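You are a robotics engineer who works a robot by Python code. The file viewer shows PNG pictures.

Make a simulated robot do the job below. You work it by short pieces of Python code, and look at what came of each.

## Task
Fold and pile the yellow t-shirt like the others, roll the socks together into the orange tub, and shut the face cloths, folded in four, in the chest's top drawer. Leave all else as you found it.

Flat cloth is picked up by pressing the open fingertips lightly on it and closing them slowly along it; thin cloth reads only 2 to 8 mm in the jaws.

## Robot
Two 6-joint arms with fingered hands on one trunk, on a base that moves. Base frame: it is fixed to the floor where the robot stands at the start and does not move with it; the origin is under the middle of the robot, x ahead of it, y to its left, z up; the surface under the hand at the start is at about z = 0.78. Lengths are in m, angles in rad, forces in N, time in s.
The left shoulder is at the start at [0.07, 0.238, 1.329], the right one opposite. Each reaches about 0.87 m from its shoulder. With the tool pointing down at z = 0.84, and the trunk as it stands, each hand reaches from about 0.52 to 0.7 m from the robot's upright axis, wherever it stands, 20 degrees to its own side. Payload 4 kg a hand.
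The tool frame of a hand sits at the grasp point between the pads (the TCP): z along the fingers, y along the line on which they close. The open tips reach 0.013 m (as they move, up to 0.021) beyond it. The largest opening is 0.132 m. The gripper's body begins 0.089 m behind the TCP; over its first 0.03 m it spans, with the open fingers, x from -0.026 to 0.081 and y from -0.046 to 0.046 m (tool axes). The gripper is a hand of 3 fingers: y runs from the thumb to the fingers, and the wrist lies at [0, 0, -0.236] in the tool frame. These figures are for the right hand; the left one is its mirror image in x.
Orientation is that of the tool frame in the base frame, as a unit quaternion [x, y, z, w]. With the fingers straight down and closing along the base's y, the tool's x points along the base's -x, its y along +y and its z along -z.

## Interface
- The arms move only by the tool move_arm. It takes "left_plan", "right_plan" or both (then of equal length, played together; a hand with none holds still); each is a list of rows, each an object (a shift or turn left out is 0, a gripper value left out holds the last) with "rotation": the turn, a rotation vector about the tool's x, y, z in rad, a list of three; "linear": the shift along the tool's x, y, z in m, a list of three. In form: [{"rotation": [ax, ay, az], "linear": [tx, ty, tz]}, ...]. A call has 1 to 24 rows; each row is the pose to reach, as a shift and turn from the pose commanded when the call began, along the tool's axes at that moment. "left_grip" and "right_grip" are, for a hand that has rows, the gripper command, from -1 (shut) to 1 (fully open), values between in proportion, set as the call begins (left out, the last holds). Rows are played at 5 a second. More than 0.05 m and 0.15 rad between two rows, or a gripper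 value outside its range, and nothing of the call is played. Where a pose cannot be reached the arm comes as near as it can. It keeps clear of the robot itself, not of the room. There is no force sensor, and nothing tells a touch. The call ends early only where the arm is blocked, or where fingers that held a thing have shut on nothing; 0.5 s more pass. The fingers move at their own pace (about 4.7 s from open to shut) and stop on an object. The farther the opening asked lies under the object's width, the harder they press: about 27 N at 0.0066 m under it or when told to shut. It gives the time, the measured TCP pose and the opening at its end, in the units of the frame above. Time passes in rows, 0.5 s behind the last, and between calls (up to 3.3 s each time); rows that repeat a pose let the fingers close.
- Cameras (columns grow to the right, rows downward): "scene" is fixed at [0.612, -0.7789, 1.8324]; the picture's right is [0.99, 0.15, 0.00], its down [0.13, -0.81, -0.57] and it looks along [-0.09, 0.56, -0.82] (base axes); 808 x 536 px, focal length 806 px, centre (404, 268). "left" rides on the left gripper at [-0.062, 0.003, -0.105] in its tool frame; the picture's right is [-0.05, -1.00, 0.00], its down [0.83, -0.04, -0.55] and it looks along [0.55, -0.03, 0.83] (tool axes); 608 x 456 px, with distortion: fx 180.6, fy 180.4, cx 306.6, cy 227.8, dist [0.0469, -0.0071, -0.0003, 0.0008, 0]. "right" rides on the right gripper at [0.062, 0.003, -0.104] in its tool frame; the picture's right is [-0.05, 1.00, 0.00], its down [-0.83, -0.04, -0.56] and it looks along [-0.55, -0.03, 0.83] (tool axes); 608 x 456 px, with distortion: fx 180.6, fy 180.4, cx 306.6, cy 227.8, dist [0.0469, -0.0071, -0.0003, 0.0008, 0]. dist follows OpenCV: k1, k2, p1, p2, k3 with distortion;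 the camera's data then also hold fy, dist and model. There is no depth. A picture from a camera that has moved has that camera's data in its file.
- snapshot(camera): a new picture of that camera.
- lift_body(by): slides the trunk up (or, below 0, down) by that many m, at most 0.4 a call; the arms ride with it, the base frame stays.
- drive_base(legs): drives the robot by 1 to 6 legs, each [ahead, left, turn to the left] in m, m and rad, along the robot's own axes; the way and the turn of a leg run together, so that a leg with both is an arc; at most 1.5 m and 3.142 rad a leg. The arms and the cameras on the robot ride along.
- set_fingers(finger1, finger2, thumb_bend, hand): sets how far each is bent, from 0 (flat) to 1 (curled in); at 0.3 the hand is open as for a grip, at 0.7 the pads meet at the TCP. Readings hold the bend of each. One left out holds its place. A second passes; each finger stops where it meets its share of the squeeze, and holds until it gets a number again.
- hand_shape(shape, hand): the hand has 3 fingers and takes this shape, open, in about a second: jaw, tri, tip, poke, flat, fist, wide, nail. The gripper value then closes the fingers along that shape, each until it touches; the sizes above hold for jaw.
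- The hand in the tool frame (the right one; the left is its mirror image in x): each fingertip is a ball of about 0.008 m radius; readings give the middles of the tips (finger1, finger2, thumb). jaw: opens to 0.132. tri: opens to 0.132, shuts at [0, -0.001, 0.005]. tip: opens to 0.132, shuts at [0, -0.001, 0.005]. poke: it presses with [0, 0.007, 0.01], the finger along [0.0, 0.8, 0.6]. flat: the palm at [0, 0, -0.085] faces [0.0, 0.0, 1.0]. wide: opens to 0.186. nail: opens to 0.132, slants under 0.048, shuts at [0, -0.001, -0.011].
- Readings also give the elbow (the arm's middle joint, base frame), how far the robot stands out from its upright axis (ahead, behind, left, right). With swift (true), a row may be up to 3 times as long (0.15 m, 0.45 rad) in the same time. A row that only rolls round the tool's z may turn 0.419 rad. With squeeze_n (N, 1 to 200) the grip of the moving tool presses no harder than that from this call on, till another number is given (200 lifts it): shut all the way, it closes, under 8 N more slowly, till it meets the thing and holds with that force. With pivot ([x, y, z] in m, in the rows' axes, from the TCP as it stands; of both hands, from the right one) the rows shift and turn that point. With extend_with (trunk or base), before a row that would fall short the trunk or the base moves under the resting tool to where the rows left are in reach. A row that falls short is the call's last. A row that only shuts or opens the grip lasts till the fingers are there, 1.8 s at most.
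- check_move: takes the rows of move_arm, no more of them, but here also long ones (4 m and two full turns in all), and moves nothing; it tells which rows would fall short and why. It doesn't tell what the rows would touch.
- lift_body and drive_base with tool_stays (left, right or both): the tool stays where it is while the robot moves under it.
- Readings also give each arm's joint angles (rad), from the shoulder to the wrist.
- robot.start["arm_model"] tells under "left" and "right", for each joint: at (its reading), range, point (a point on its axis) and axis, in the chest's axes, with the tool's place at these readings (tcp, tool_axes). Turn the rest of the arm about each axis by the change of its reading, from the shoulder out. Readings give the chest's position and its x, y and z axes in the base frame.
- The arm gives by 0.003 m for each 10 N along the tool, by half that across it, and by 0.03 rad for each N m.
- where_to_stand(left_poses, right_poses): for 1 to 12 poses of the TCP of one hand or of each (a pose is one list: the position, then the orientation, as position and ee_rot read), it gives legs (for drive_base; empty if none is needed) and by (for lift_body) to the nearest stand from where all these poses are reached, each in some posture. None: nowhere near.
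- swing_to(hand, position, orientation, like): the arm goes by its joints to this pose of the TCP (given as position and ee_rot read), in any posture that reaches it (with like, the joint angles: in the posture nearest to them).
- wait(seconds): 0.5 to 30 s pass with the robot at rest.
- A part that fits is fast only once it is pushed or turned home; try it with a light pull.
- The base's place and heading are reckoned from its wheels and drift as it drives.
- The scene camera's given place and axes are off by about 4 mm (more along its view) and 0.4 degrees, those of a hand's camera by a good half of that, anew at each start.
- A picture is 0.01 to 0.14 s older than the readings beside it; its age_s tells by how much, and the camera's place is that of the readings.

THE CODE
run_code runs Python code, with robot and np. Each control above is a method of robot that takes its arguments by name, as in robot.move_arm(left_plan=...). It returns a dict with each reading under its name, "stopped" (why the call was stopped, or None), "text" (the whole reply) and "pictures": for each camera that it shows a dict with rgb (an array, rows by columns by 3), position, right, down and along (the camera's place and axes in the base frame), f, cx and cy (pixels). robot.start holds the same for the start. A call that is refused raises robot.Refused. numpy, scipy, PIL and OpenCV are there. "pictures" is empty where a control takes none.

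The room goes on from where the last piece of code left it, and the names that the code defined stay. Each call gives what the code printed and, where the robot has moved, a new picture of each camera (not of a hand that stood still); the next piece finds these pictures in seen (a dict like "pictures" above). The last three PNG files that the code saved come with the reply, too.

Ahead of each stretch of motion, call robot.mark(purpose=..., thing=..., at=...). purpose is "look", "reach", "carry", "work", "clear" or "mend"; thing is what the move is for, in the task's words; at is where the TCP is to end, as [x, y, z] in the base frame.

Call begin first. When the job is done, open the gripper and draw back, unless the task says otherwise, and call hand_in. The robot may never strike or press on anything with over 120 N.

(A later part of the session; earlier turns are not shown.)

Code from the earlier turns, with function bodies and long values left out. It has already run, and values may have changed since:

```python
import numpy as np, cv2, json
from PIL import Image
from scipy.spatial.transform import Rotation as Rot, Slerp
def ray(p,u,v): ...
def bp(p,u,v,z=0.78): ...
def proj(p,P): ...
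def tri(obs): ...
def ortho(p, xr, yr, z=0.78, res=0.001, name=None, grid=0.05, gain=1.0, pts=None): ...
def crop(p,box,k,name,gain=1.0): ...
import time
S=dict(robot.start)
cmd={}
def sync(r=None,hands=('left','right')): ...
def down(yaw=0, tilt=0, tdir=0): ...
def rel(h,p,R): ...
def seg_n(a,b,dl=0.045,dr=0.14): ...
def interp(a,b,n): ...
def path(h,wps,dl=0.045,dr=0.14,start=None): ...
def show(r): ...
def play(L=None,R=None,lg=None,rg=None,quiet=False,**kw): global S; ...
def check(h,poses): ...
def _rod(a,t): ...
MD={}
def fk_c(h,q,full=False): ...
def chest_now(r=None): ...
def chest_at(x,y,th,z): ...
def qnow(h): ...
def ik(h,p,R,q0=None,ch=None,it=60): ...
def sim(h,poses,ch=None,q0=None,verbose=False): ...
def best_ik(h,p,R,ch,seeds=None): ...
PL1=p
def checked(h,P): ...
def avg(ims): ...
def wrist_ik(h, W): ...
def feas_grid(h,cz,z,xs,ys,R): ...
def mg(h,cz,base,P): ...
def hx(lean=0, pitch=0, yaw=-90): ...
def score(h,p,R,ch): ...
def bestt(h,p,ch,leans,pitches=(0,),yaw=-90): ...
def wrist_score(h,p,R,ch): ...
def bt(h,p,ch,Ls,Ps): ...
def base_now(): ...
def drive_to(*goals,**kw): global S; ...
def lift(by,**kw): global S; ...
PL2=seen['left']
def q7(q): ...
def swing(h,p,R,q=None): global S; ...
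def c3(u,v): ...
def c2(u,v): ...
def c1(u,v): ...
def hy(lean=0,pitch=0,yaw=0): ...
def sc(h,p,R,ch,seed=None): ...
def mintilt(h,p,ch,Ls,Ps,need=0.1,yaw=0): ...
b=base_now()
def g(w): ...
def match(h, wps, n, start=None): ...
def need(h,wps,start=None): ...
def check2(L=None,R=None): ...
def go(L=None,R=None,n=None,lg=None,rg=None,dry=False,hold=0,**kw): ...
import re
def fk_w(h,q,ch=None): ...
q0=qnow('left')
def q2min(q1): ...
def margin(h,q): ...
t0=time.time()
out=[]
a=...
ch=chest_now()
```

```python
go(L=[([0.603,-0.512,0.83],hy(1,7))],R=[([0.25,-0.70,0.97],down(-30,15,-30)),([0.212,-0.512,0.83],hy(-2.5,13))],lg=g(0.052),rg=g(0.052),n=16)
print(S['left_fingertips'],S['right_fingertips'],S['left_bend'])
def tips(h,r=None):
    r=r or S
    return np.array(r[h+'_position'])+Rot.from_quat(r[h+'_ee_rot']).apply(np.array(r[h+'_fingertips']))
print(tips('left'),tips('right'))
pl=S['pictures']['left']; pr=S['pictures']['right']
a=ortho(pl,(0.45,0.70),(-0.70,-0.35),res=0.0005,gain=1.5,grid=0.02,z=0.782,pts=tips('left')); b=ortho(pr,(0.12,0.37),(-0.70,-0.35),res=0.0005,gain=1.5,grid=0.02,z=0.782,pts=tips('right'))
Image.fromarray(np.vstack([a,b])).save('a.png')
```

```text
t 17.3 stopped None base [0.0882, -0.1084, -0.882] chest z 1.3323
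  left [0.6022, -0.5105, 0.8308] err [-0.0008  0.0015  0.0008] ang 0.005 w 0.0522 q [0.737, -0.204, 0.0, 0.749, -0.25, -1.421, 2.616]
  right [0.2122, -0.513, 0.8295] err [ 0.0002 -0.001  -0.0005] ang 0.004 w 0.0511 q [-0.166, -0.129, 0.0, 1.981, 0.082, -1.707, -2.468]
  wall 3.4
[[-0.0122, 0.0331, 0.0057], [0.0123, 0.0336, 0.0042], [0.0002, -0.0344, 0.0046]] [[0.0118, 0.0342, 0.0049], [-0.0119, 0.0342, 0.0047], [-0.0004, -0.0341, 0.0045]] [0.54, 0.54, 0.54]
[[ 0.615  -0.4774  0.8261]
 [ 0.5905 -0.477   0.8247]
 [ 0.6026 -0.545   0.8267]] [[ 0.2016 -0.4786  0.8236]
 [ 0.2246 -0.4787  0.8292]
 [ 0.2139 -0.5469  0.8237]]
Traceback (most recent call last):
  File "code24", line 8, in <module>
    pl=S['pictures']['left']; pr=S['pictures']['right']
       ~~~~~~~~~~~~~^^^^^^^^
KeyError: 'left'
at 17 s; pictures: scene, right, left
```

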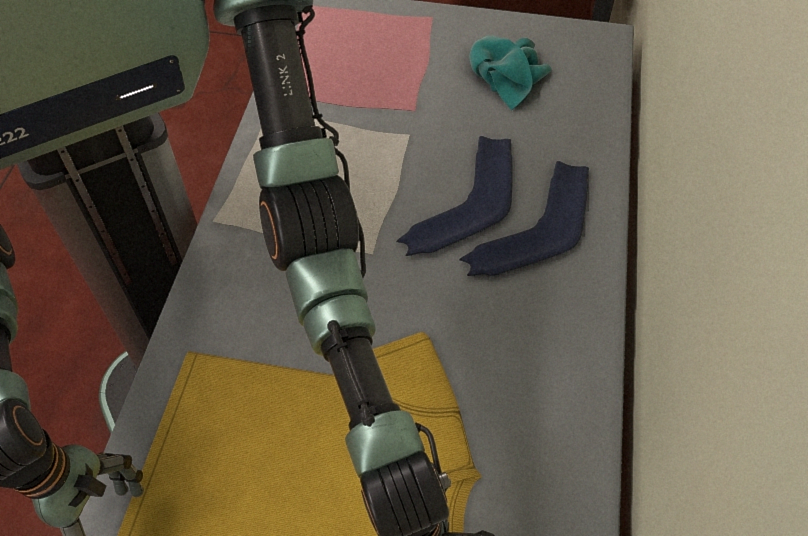

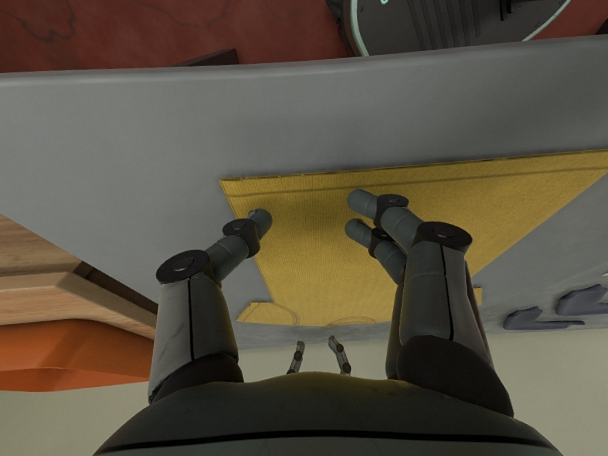

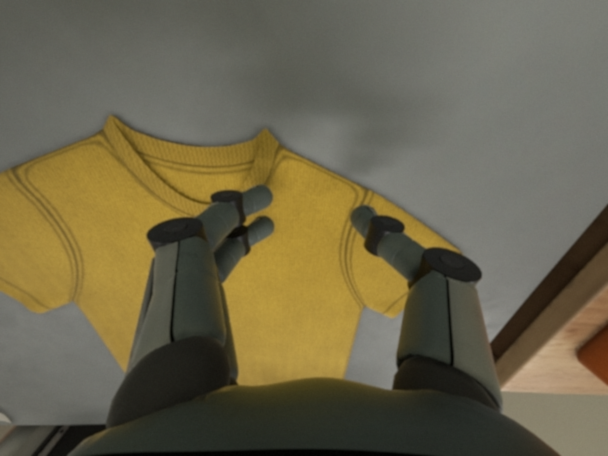

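```python
pl=seen['left']; pr=seen['right']
a=ortho(pl,(0.45,0.70),(-0.70,-0.30),res=0.0005,gain=1.5,grid=0.02,z=0.782,pts=tips('left')); b=ortho(pr,(0.12,0.37),(-0.70,-0.30),res=0.0005,gain=1.5,grid=0.02,z=0.782,pts=tips('right'))
Image.fromarray(np.vstack([a,b])).save('a.png')
print(tri([(pl,266.5,127),(PL2,373.5,77.5)]),tri([(pl,112,114.5),(PL2,302.5,144)]))
print(tri([(pr,219.5,180),(PL1,100,43)]))
crop(pr,(200,140,420,260),6,'b.png',1.6)
```

```text
(array([ 0.6536, -0.4787,  0.792 ]), [0.00190305572602835, 0.001903055726028481]) (array([ 0.6535, -0.3723,  0.786 ]), [0.0017257762142347233, 0.0017257762142348812])
(array([ 0.2029, -0.58  ,  0.7901]), [0.001982312578800527, 0.001982312578800357])
at 17 s; pictures: a.png, b.png
```

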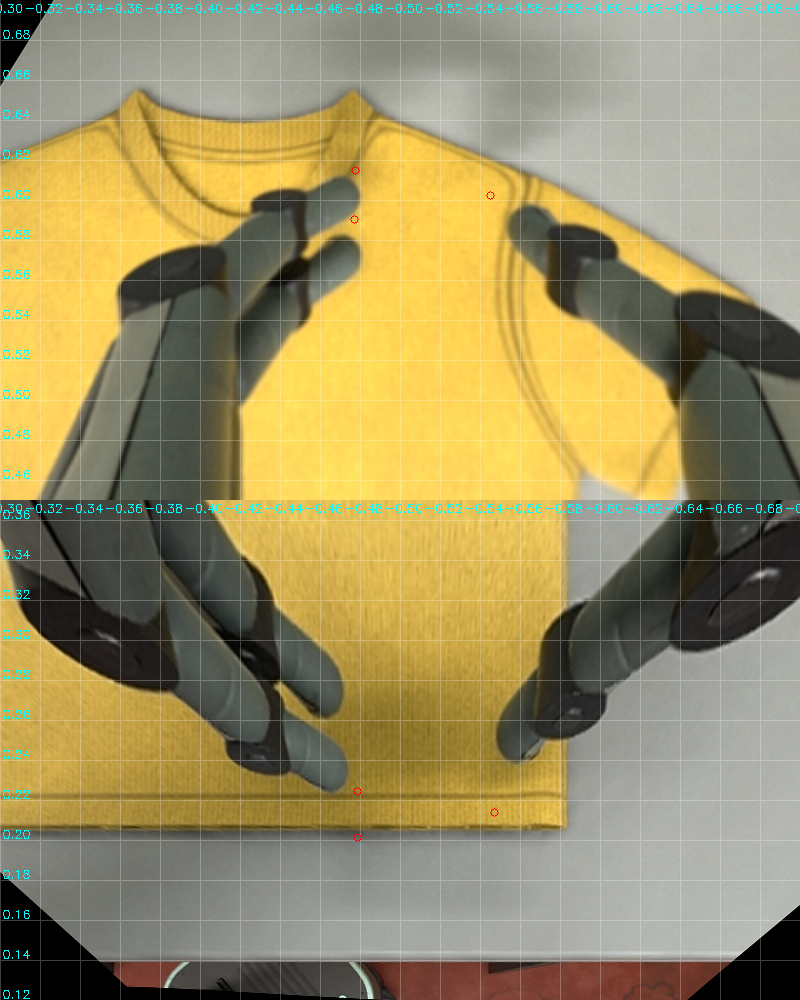

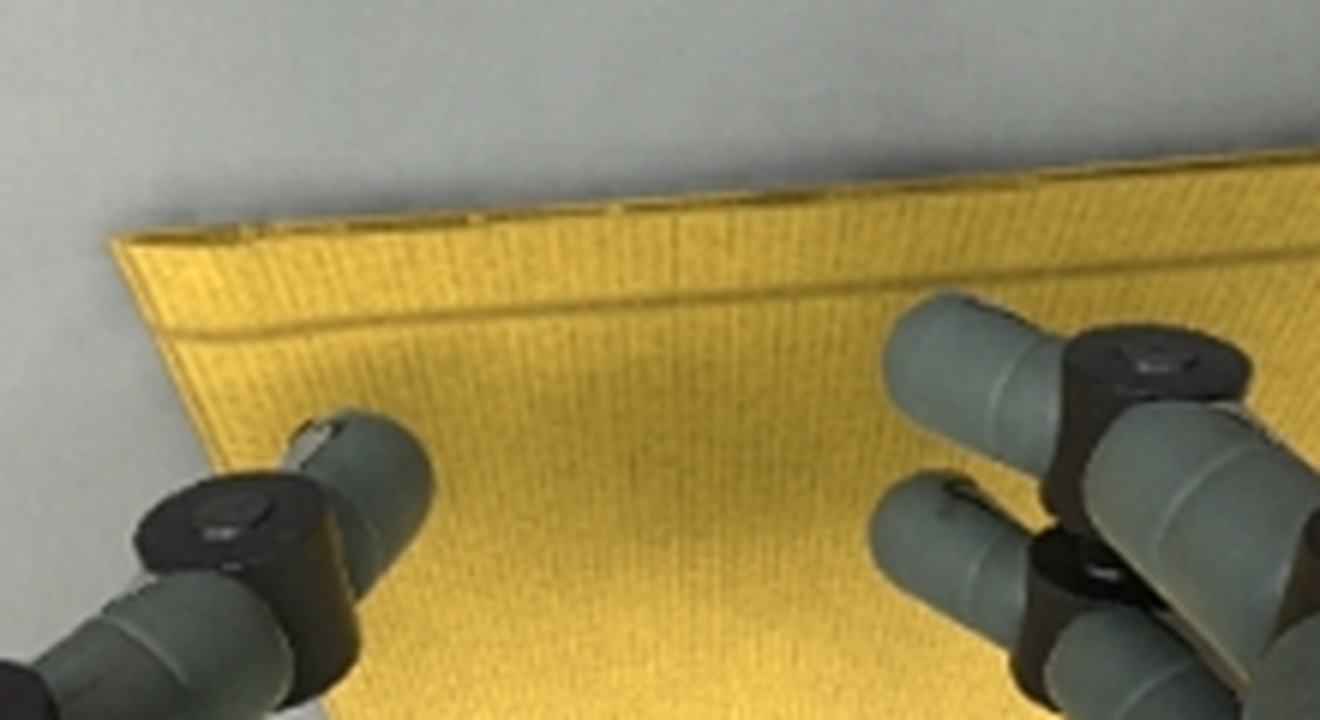

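```python
go(L=[([0.606,-0.511,0.7965],hy(0.5,7))],R=[([0.226,-0.510,0.7975],hy(-2.5,13))],n=4)
print(S['left_fingertips'],S['right_fingertips'],S['left_bend'],S['right_bend'])
print(tips('left'),tips('right'))
```

```text
t 18.4 stopped None base [0.0882, -0.1084, -0.882] chest z 1.3323
  left [0.6058, -0.5098, 0.798] err [-0.0002  0.0012  0.0015] ang 0.004 w 0.0522 q [0.81, -0.187, 0.0, 0.513, -0.236, -1.264, 2.651]
  right [0.227, -0.5109, 0.7976] err [ 0.001  -0.0009  0.0001] ang 0.003 w 0.0511 q [-0.154, -0.161, 0.0, 1.862, 0.051, -1.602, -2.484]
  wall 5.6
[[-0.0122, 0.0331, 0.0057], [0.0123, 0.0336, 0.0042], [0.0002, -0.0344, 0.0046]] [[0.0118, 0.0342, 0.0049], [-0.0119, 0.0342, 0.0047], [-0.0004, -0.0341, 0.0045]] [0.54, 0.54, 0.54] [0.54, 0.54, 0.54]
[[ 0.6185 -0.4767  0.7935]
 [ 0.594  -0.4763  0.792 ]
 [ 0.6062 -0.5442  0.7938]] [[ 0.2164 -0.4765  0.7916]
 [ 0.2394 -0.4766  0.7972]
 [ 0.2286 -0.5448  0.7918]]
at 18 s; pictures: scene, right, left
```

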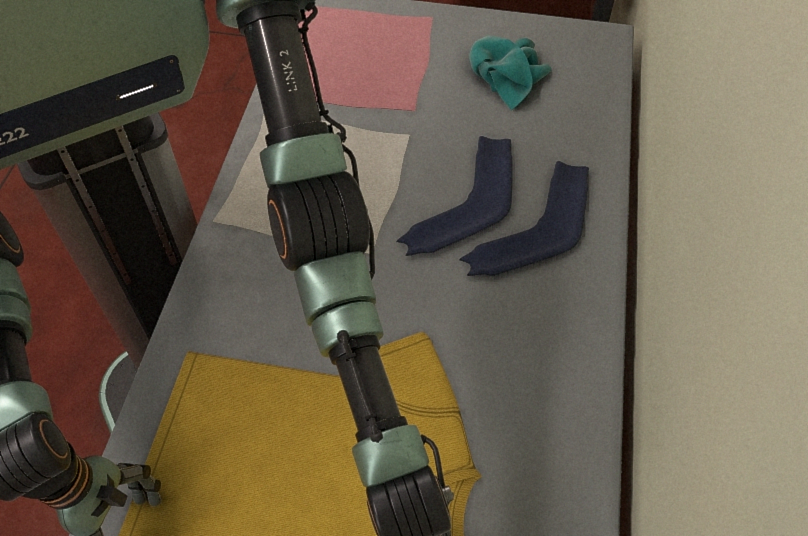

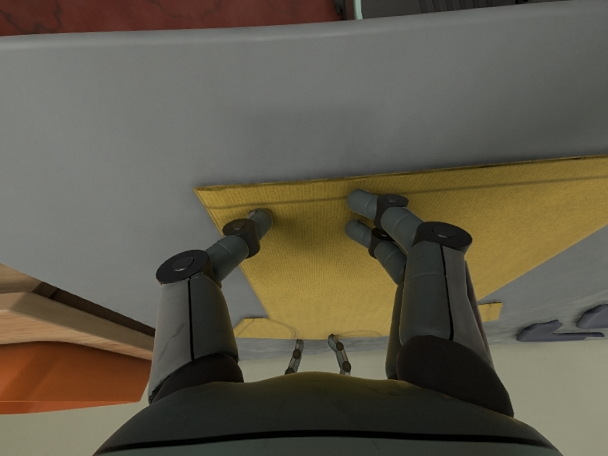

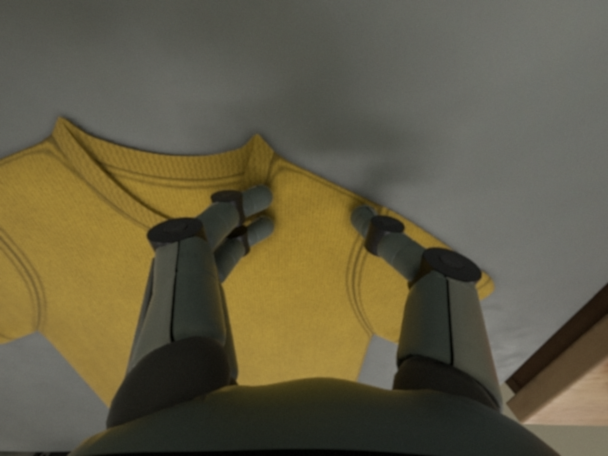

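```python
play([(np.array([0.606,-0.511,0.7918]),hy(0.5,7))],[(np.array([0.226,-0.510,0.7935]),hy(-2.5,13))])
print(S['left_fingertips'],S['right_fingertips'],S['left_bend'],S['right_bend'])
print(tips('left'),tips('right'))
```

```text
t 19.1 stopped None base [0.0882, -0.1084, -0.882] chest z 1.3325
  left [0.6058, -0.5096, 0.7969] err [-0.0002  0.0014  0.0051] ang 0.003 w 0.0525 q [0.831, -0.187, 0.0, 0.468, -0.237, -1.241, 2.656]
  right [0.227, -0.5112, 0.7969] err [ 0.001  -0.0012  0.0034] ang 0.007 w 0.0514 q [-0.152, -0.159, 0.0, 1.857, 0.051, -1.592, -2.484]
  wall 8.4
[[-0.0122, 0.0331, 0.0057], [0.0123, 0.0336, 0.0042], [0.0002, -0.0344, 0.0046]] [[0.0118, 0.0342, 0.0049], [-0.0119, 0.0342, 0.0047], [-0.0004, -0.0341, 0.0045]] [0.54, 0.54, 0.54] [0.54, 0.54, 0.54]
[[ 0.6186 -0.4765  0.7924]
 [ 0.5941 -0.4761  0.7909]
 [ 0.6062 -0.544   0.7927]] [[ 0.2164 -0.4768  0.7908]
 [ 0.2394 -0.4769  0.7964]
 [ 0.2287 -0.5451  0.7913]]
at 19 s; pictures: scene
```

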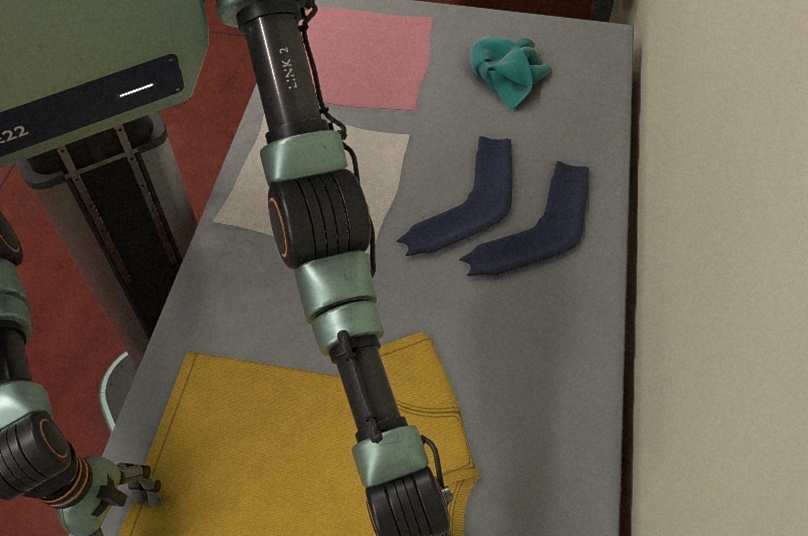

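```python
ZT=0.7908  # tip centre height at contact with the table
robot.mark(purpose='work',thing='the yellow t-shirt (fold the right side under)',at=[0.603,-0.572,0.805])
play([(np.array([0.606,-0.511,0.7942]),hy(0.5,7))]*9,[(np.array([0.226,-0.510,0.795]),hy(-2.5,13))]*9,lg=-1,rg=-1)
print(S['left_fingertips'],S['right_fingertips'],S['left_bend'],S['right_bend'])
def snap(c,n=1): return avg([robot.snapshot(camera=c)['pictures'][c] for i in range(n)])
def hands(name='h.png',box=(190,110,430,300),k=3.2,which=('left','right')):
    out=[]
    for c in which:
        p=snap(c); a=p['rgb'][box[1]:box[3],box[0]:box[2]]
        a=np.clip(a.astype(float)*1.6,0,255).astype(np.uint8); out.append(cv2.resize(a,None,fx=k,fy=k,interpolation=cv2.INTER_CUBIC))
    Image.fromarray(np.hstack(out)).save(name)
hands()
```

```text
t 21.4 stopped None base [0.0882, -0.1084, -0.882] chest z 1.3323
  left [0.6058, -0.5104, 0.7974] err [-0.0002  0.0006  0.0032] ang 0.002 w 0.0 q [0.829, -0.187, 0.0, 0.473, -0.239, -1.244, 2.656]
  right [0.2265, -0.5108, 0.7974] err [ 0.0005 -0.0008  0.0024] ang 0.007 w 0.0004 q [-0.15, -0.157, 0.0, 1.859, 0.056, -1.6, -2.48]
  wall 30.2
[[-0.0118, 0.003, 0.0057], [0.0122, 0.0129, 0.0052], [0.0001, -0.006, 0.0051]] [[0.0119, 0.0141, 0.005], [-0.0117, 0.0041, 0.0072], [0.0006, -0.0097, 0.0049]] [0.72, 0.67, 0.7] [0.66, 0.71, 0.7]
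at 22 s; pictures: scene, right, left, h.png
```

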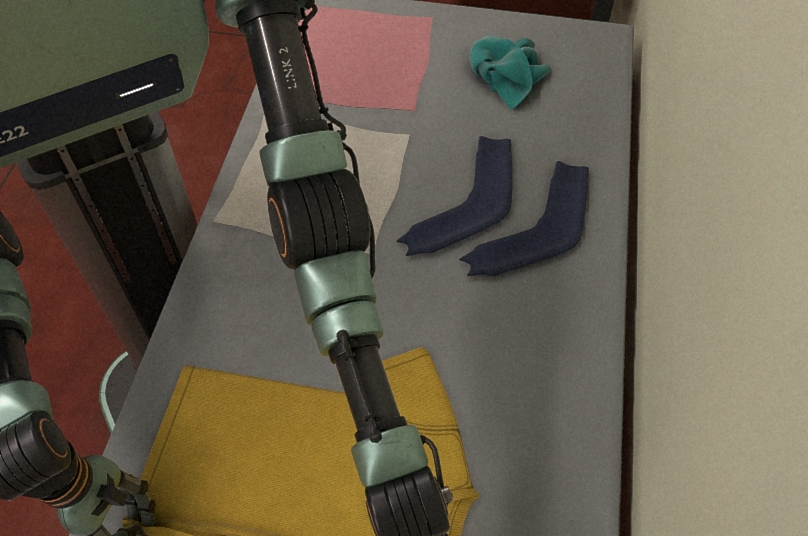

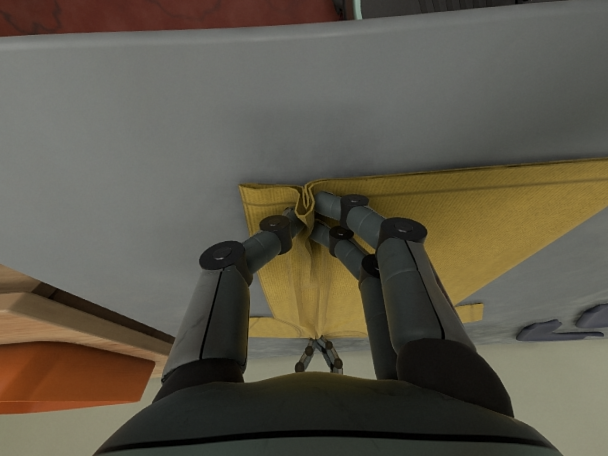

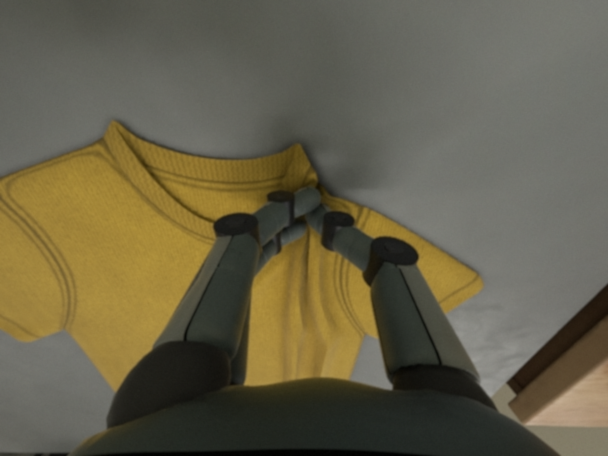

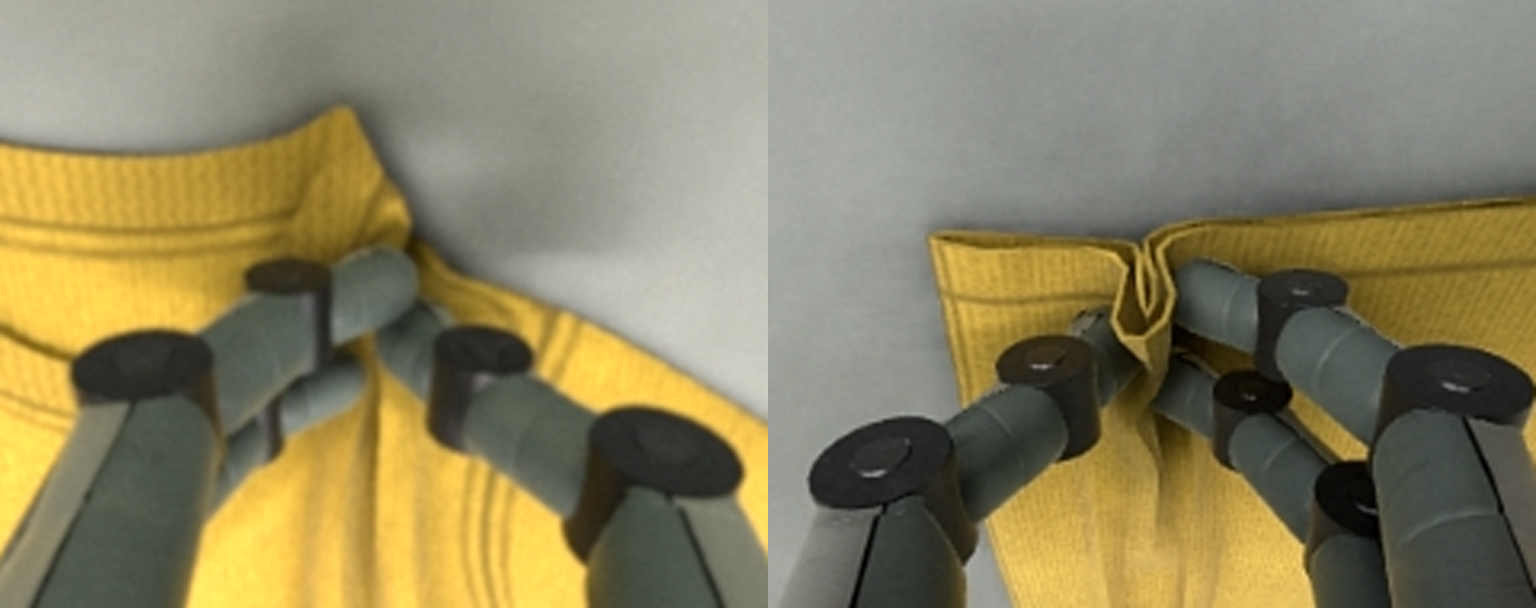

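```python
ch=chest_now()
for nm,h,p,Ls,Ps in (('topL','left',[0.603,-0.385,0.975],range(-10,41,5),range(-10,41,5)),('topR','right',[0.226,-0.42,0.935],range(-50,1,5),range(0,51,5)),('endL','left',[0.60,-0.565,0.81],range(0,41,5),range(0,31,5)),('endR','right',[0.223,-0.565,0.81],range(-20,11,5),range(0,31,5))):
    print(nm,mintilt(h,p,ch,Ls,Ps,0.06))
go(L=[([0.605,-0.495,0.845],hy(2,7))],R=[([0.226,-0.498,0.838],hy(-7,17))],n=4)
print(S['left_fingertips'],S['right_fingertips'])
hands()
```

```text
topL (0.06, 10, 10)
topR (0.08, -20, 30)
endL (0.12, 15, 5)
endR (0.06, 0, 5)
t 24.9 stopped None base [0.0882, -0.1084, -0.882] chest z 1.3323
  left [0.6041, -0.4945, 0.8458] err [-0.0009  0.0005  0.0008] ang 0.005 w 0.0 q [0.641, -0.195, 0.0, 0.963, -0.243, -1.513, 2.566]
  right [0.2265, -0.4985, 0.8378] err [ 0.0005 -0.0005 -0.0002] ang 0.004 w 0.0 q [-0.161, -0.117, 0.0, 1.984, 0.194, -1.73, -2.452]
  wall 24.4
[[-0.0121, -0.0014, 0.0038], [0.0118, 0.0034, 0.0031], [-0.0006, 0.0041, 0.0008]] [[0.0121, 0.0054, 0.0038], [-0.0122, 0.0043, 0.0056], [0.0006, -0.0086, 0.0045]]
at 25 s; pictures: scene, right, left, h.png
```

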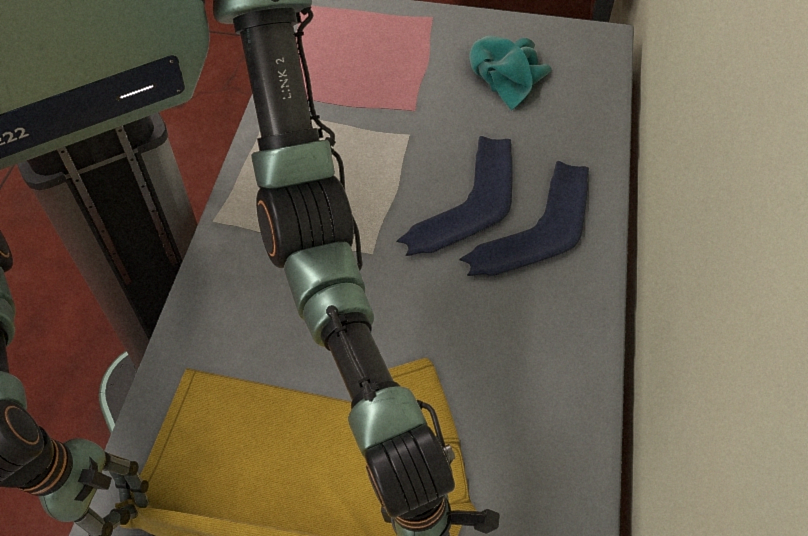

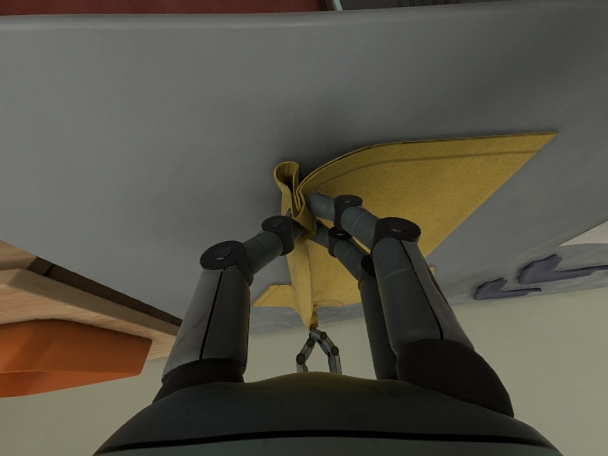

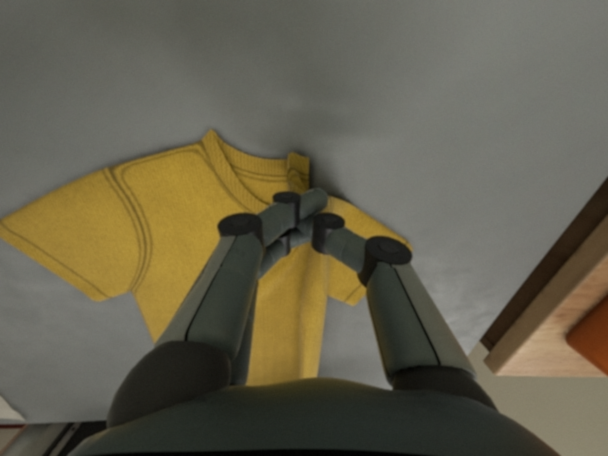

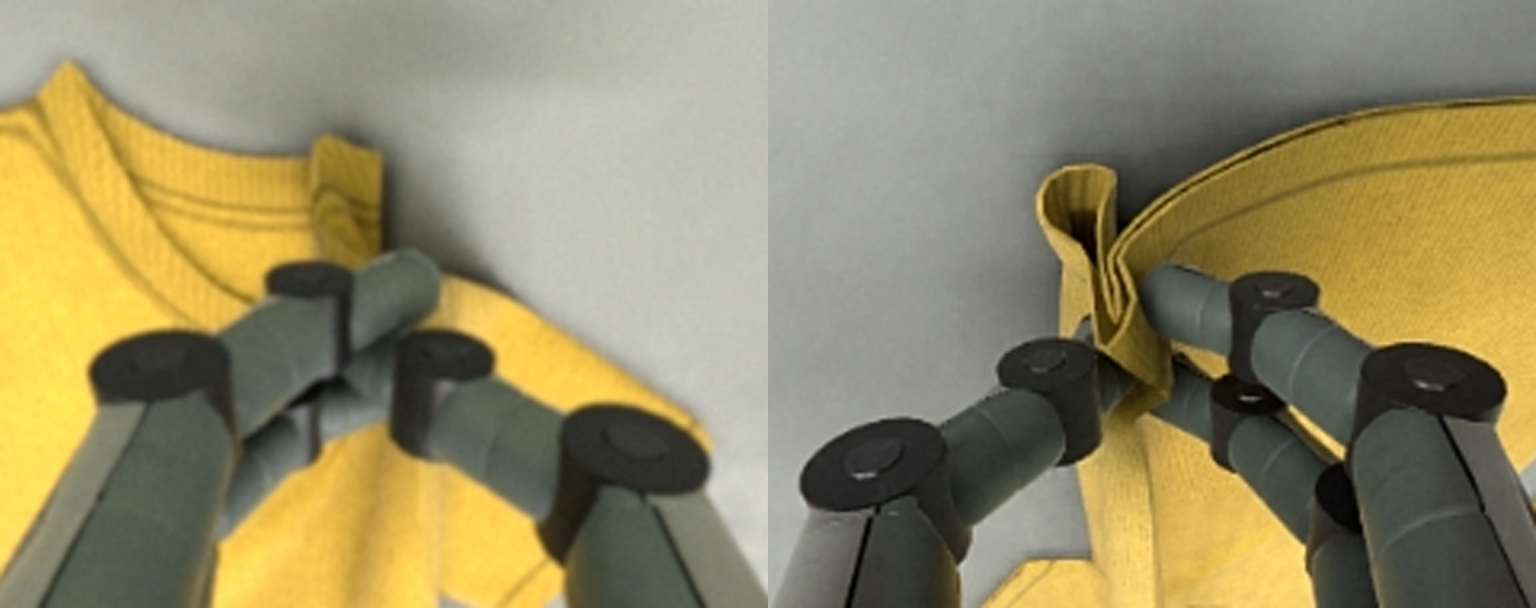

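```python
pr=snap('right',4); crop(pr,(250,260,380,380),9,'a.png',1.6)
print(proj(pr,tips('left')), proj(pr,[0.605,-0.495,0.785]))
ps=snap('scene',2); crop(ps,(330,330,530,536),5,'b.png',1.4)
```

```text
[[310.8503 335.071 ]
 [312.8345 331.4517]
 [313.4043 334.4299]] [307.7777 306.4428]
at 25 s; pictures: a.png, b.png
```

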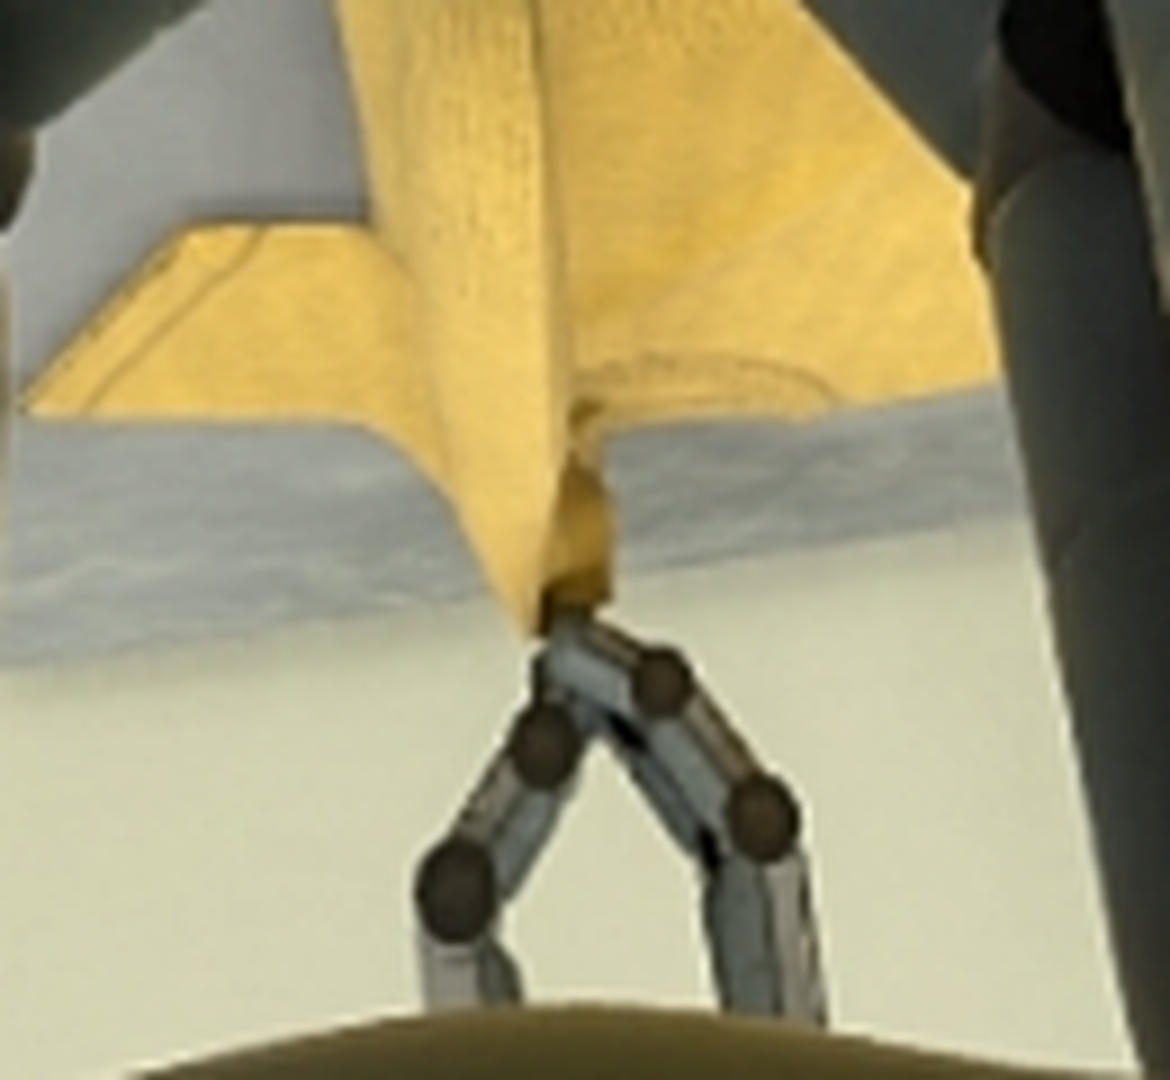

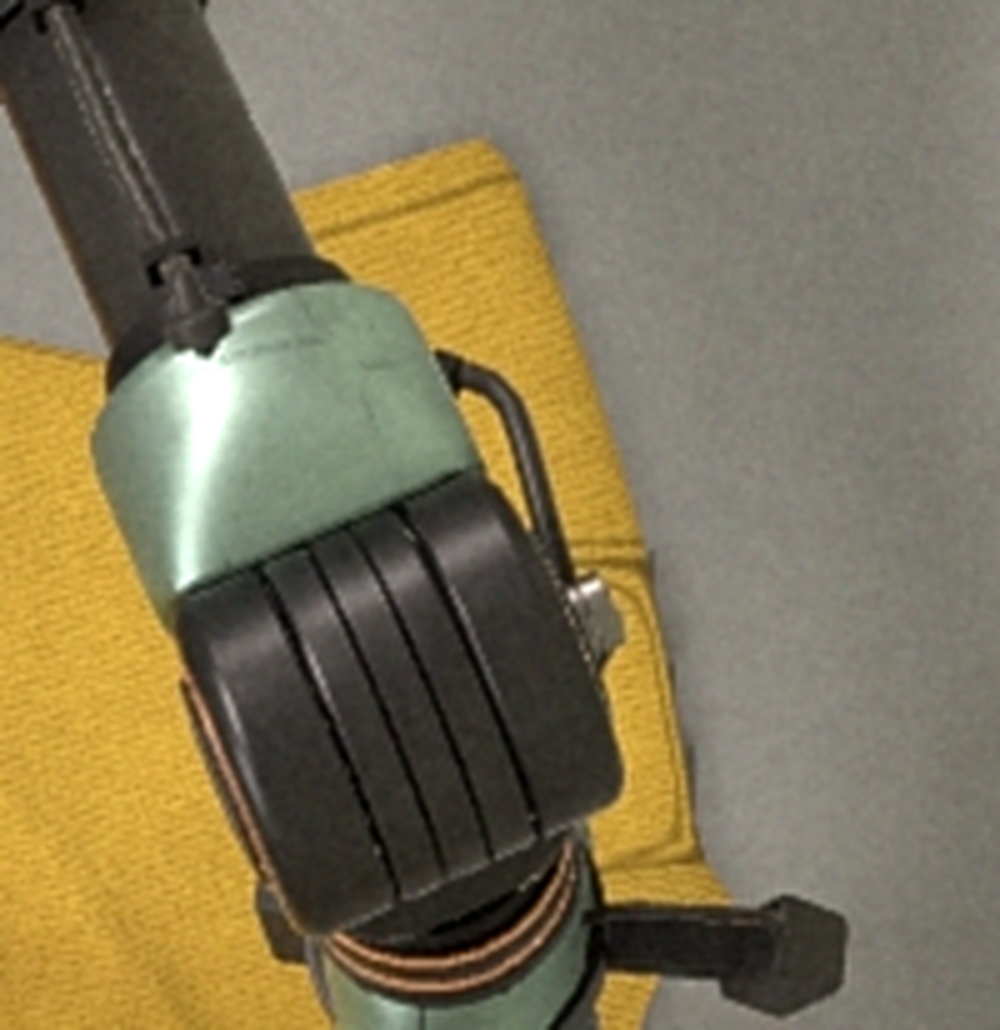

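```python
go(L=[([0.603,-0.385,0.985],hy(11,11))],R=[([0.226,-0.42,0.94],hy(-21,31))],n=9)
print(S['left_fingertips'],S['right_fingertips'])
```

```text
t 27.4 stopped None base [0.0882, -0.1084, -0.882] chest z 1.3323
  left [0.6019, -0.3845, 0.9856] err [-0.0011  0.0005  0.0006] ang 0.001 w 0.0 q [0.344, -0.089, 0.0, 1.897, -0.12, -1.969, 2.391]
  right [0.2266, -0.4211, 0.9394] err [ 0.0006 -0.0011 -0.0006] ang 0.006 w 0.0 q [-0.243, -0.033, 0.0, 2.279, 0.656, -1.923, -2.29]
  wall 28.6
[[-0.0121, -0.0014, 0.0038], [0.0118, 0.0034, 0.0031], [-0.0006, 0.0041, 0.0008]] [[0.0121, 0.0054, 0.0038], [-0.0122, 0.0043, 0.0056], [0.0006, -0.0086, 0.0045]]
at 28 s; pictures: scene, right, left
```

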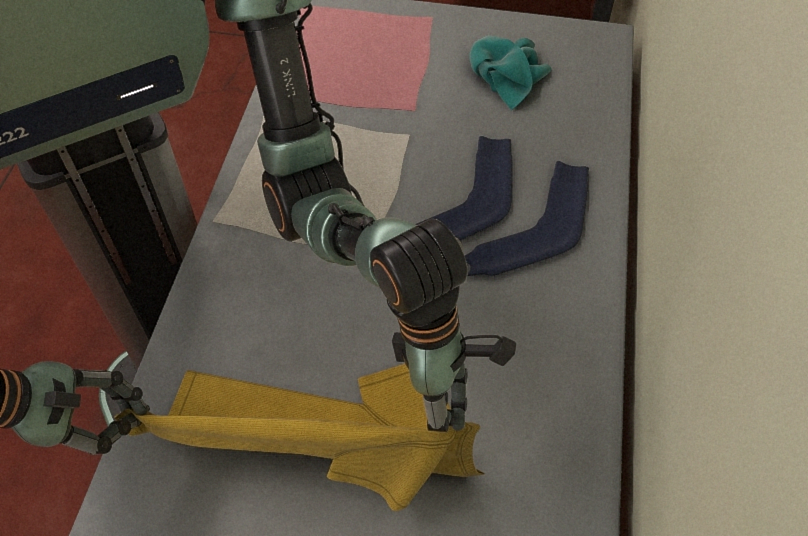

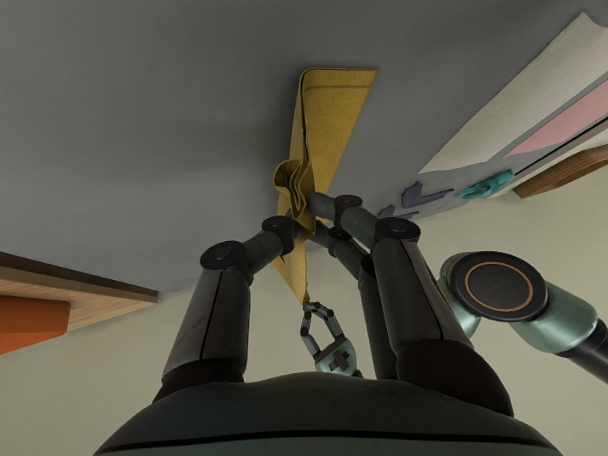

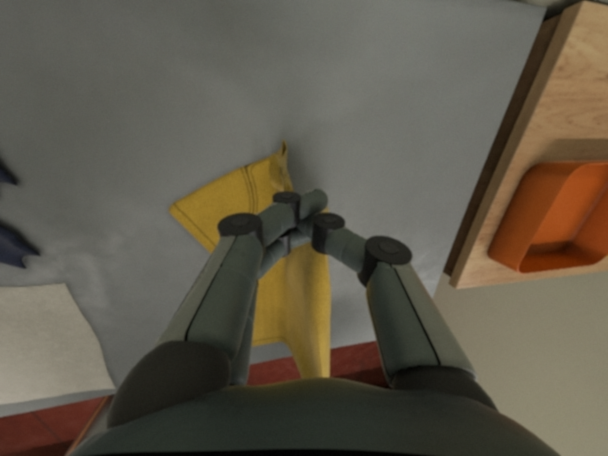

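```python
ps=seen['scene']
def on_y(p,u,v,y):
    o,d=ray(p,u,v); return o+d*(y-o[1])/d[1]
print('sleeve tip',on_y(ps,397,510,-0.40),'hem corner',bp(ps,187,373,0.784),'sleeve L',bp(ps,359,381,0.784))
L=[([0.603,-0.405,0.95],hy(11,11)),([0.603,-0.53,0.825],hy(13,6)),([0.603,-0.558,0.808],hy(15,5))]
R=[([0.226,-0.43,0.91],hy(-21,29)),([0.226,-0.525,0.822],hy(-20,15)),([0.226,-0.556,0.808],hy(-20,12))]
go(L=L,R=R,n=14)
hands()
```

```text
sleeve tip [ 0.5428 -0.4     0.6478] hem corner [ 0.2178 -0.2924  0.784 ] sleeve L [ 0.467  -0.2669  0.784 ]
t 31.8 stopped None base [0.0882, -0.1084, -0.882] chest z 1.3323
  left [0.602, -0.5573, 0.8087] err [-0.001   0.0007  0.0007] ang 0.004 w 0.0 q [0.738, -0.176, 0.0, 0.656, -0.065, -1.131, 2.562]
  right [0.2262, -0.5571, 0.8077] err [ 0.0002 -0.0011 -0.0003] ang 0.006 w 0.0 q [0.138, 0.077, 0.0, 1.548, 0.466, -1.81, -2.417]
  wall 41.6
at 32 s; pictures: scene, right, left, h.png
```

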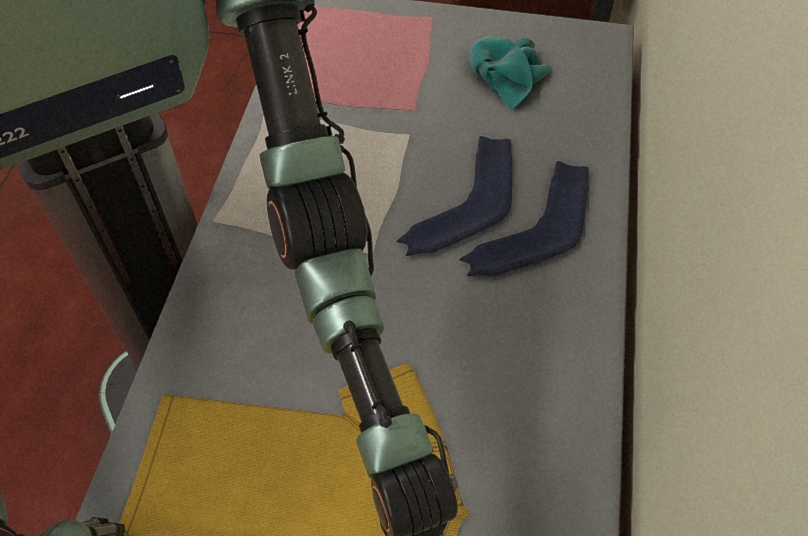

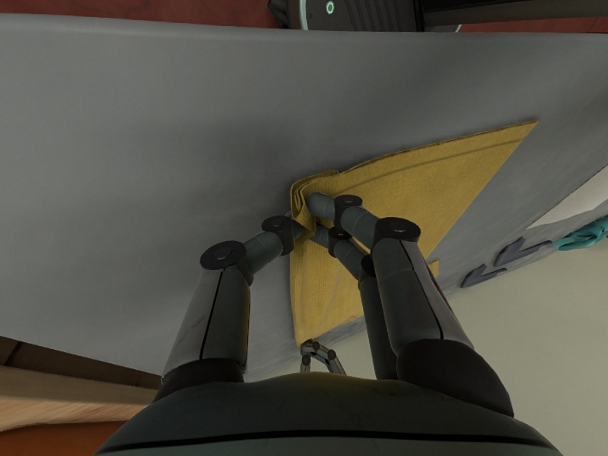

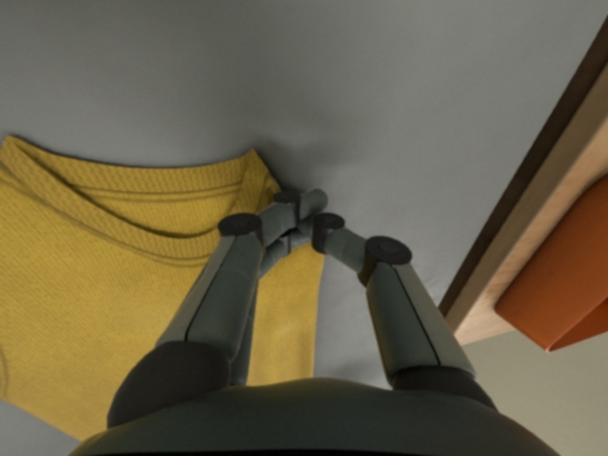

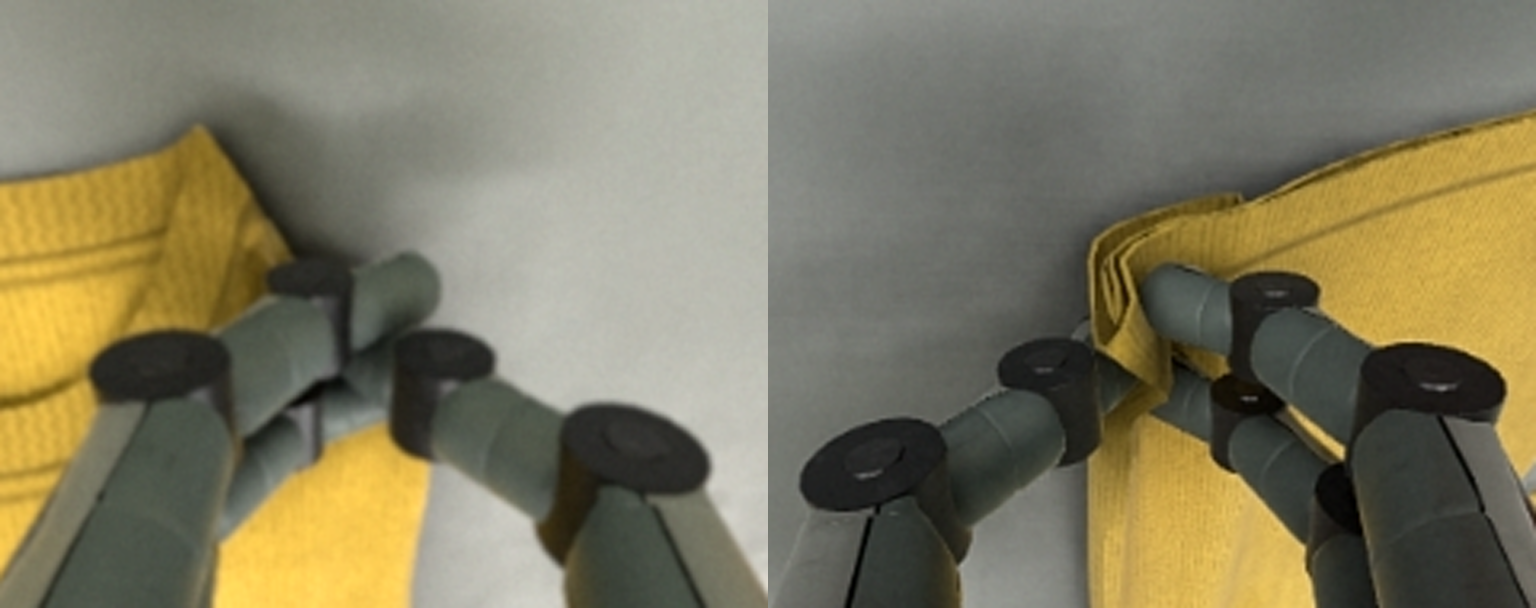

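```python
robot.mark(purpose='clear',thing='the yellow t-shirt',at=[0.603,-0.53,0.87])
PL=[cmd['left']]*4+match('left',[([0.603,-0.556,0.83],hy(12,5)),([0.603,-0.515,0.875],hy(3,7))],6)
PR=[cmd['right']]*4+match('right',[([0.226,-0.56,0.83],hy(-16,13)),([0.222,-0.52,0.875],hy(-5,20))],6)
if check2(PL,PR): play(PL,PR,lg=g(0.052),rg=g(0.052))
def views(xr=(0.12,0.72),yr=(-0.72,-0.15),z=0.786,cams=('scene','left','right'),res=0.001,name='v.png',grid=0.05):
    global VP
    VP={c:snap(c) for c in cams}
    Image.fromarray(np.hstack([ortho(VP[c],xr,yr,z=z,res=res,gain=1.45,grid=grid) for c in cams])).save(name)
views()
```

```text
t 35.2 stopped None base [0.0882, -0.1084, -0.882] chest z 1.3323
  left [0.6024, -0.5145, 0.8757] err [-0.0006  0.0005  0.0007] ang 0.006 w 0.0511 q [0.7, -0.215, 0.0, 0.953, -0.237, -1.555, 2.574]
  right [0.2221, -0.5206, 0.875] err [ 0.0001 -0.0006  0.    ] ang 0.002 w 0.0529 q [-0.133, -0.024, 0.0, 2.073, 0.305, -1.773, -2.384]
  wall 31.0
at 35 s; pictures: scene, right, left, v.png
```

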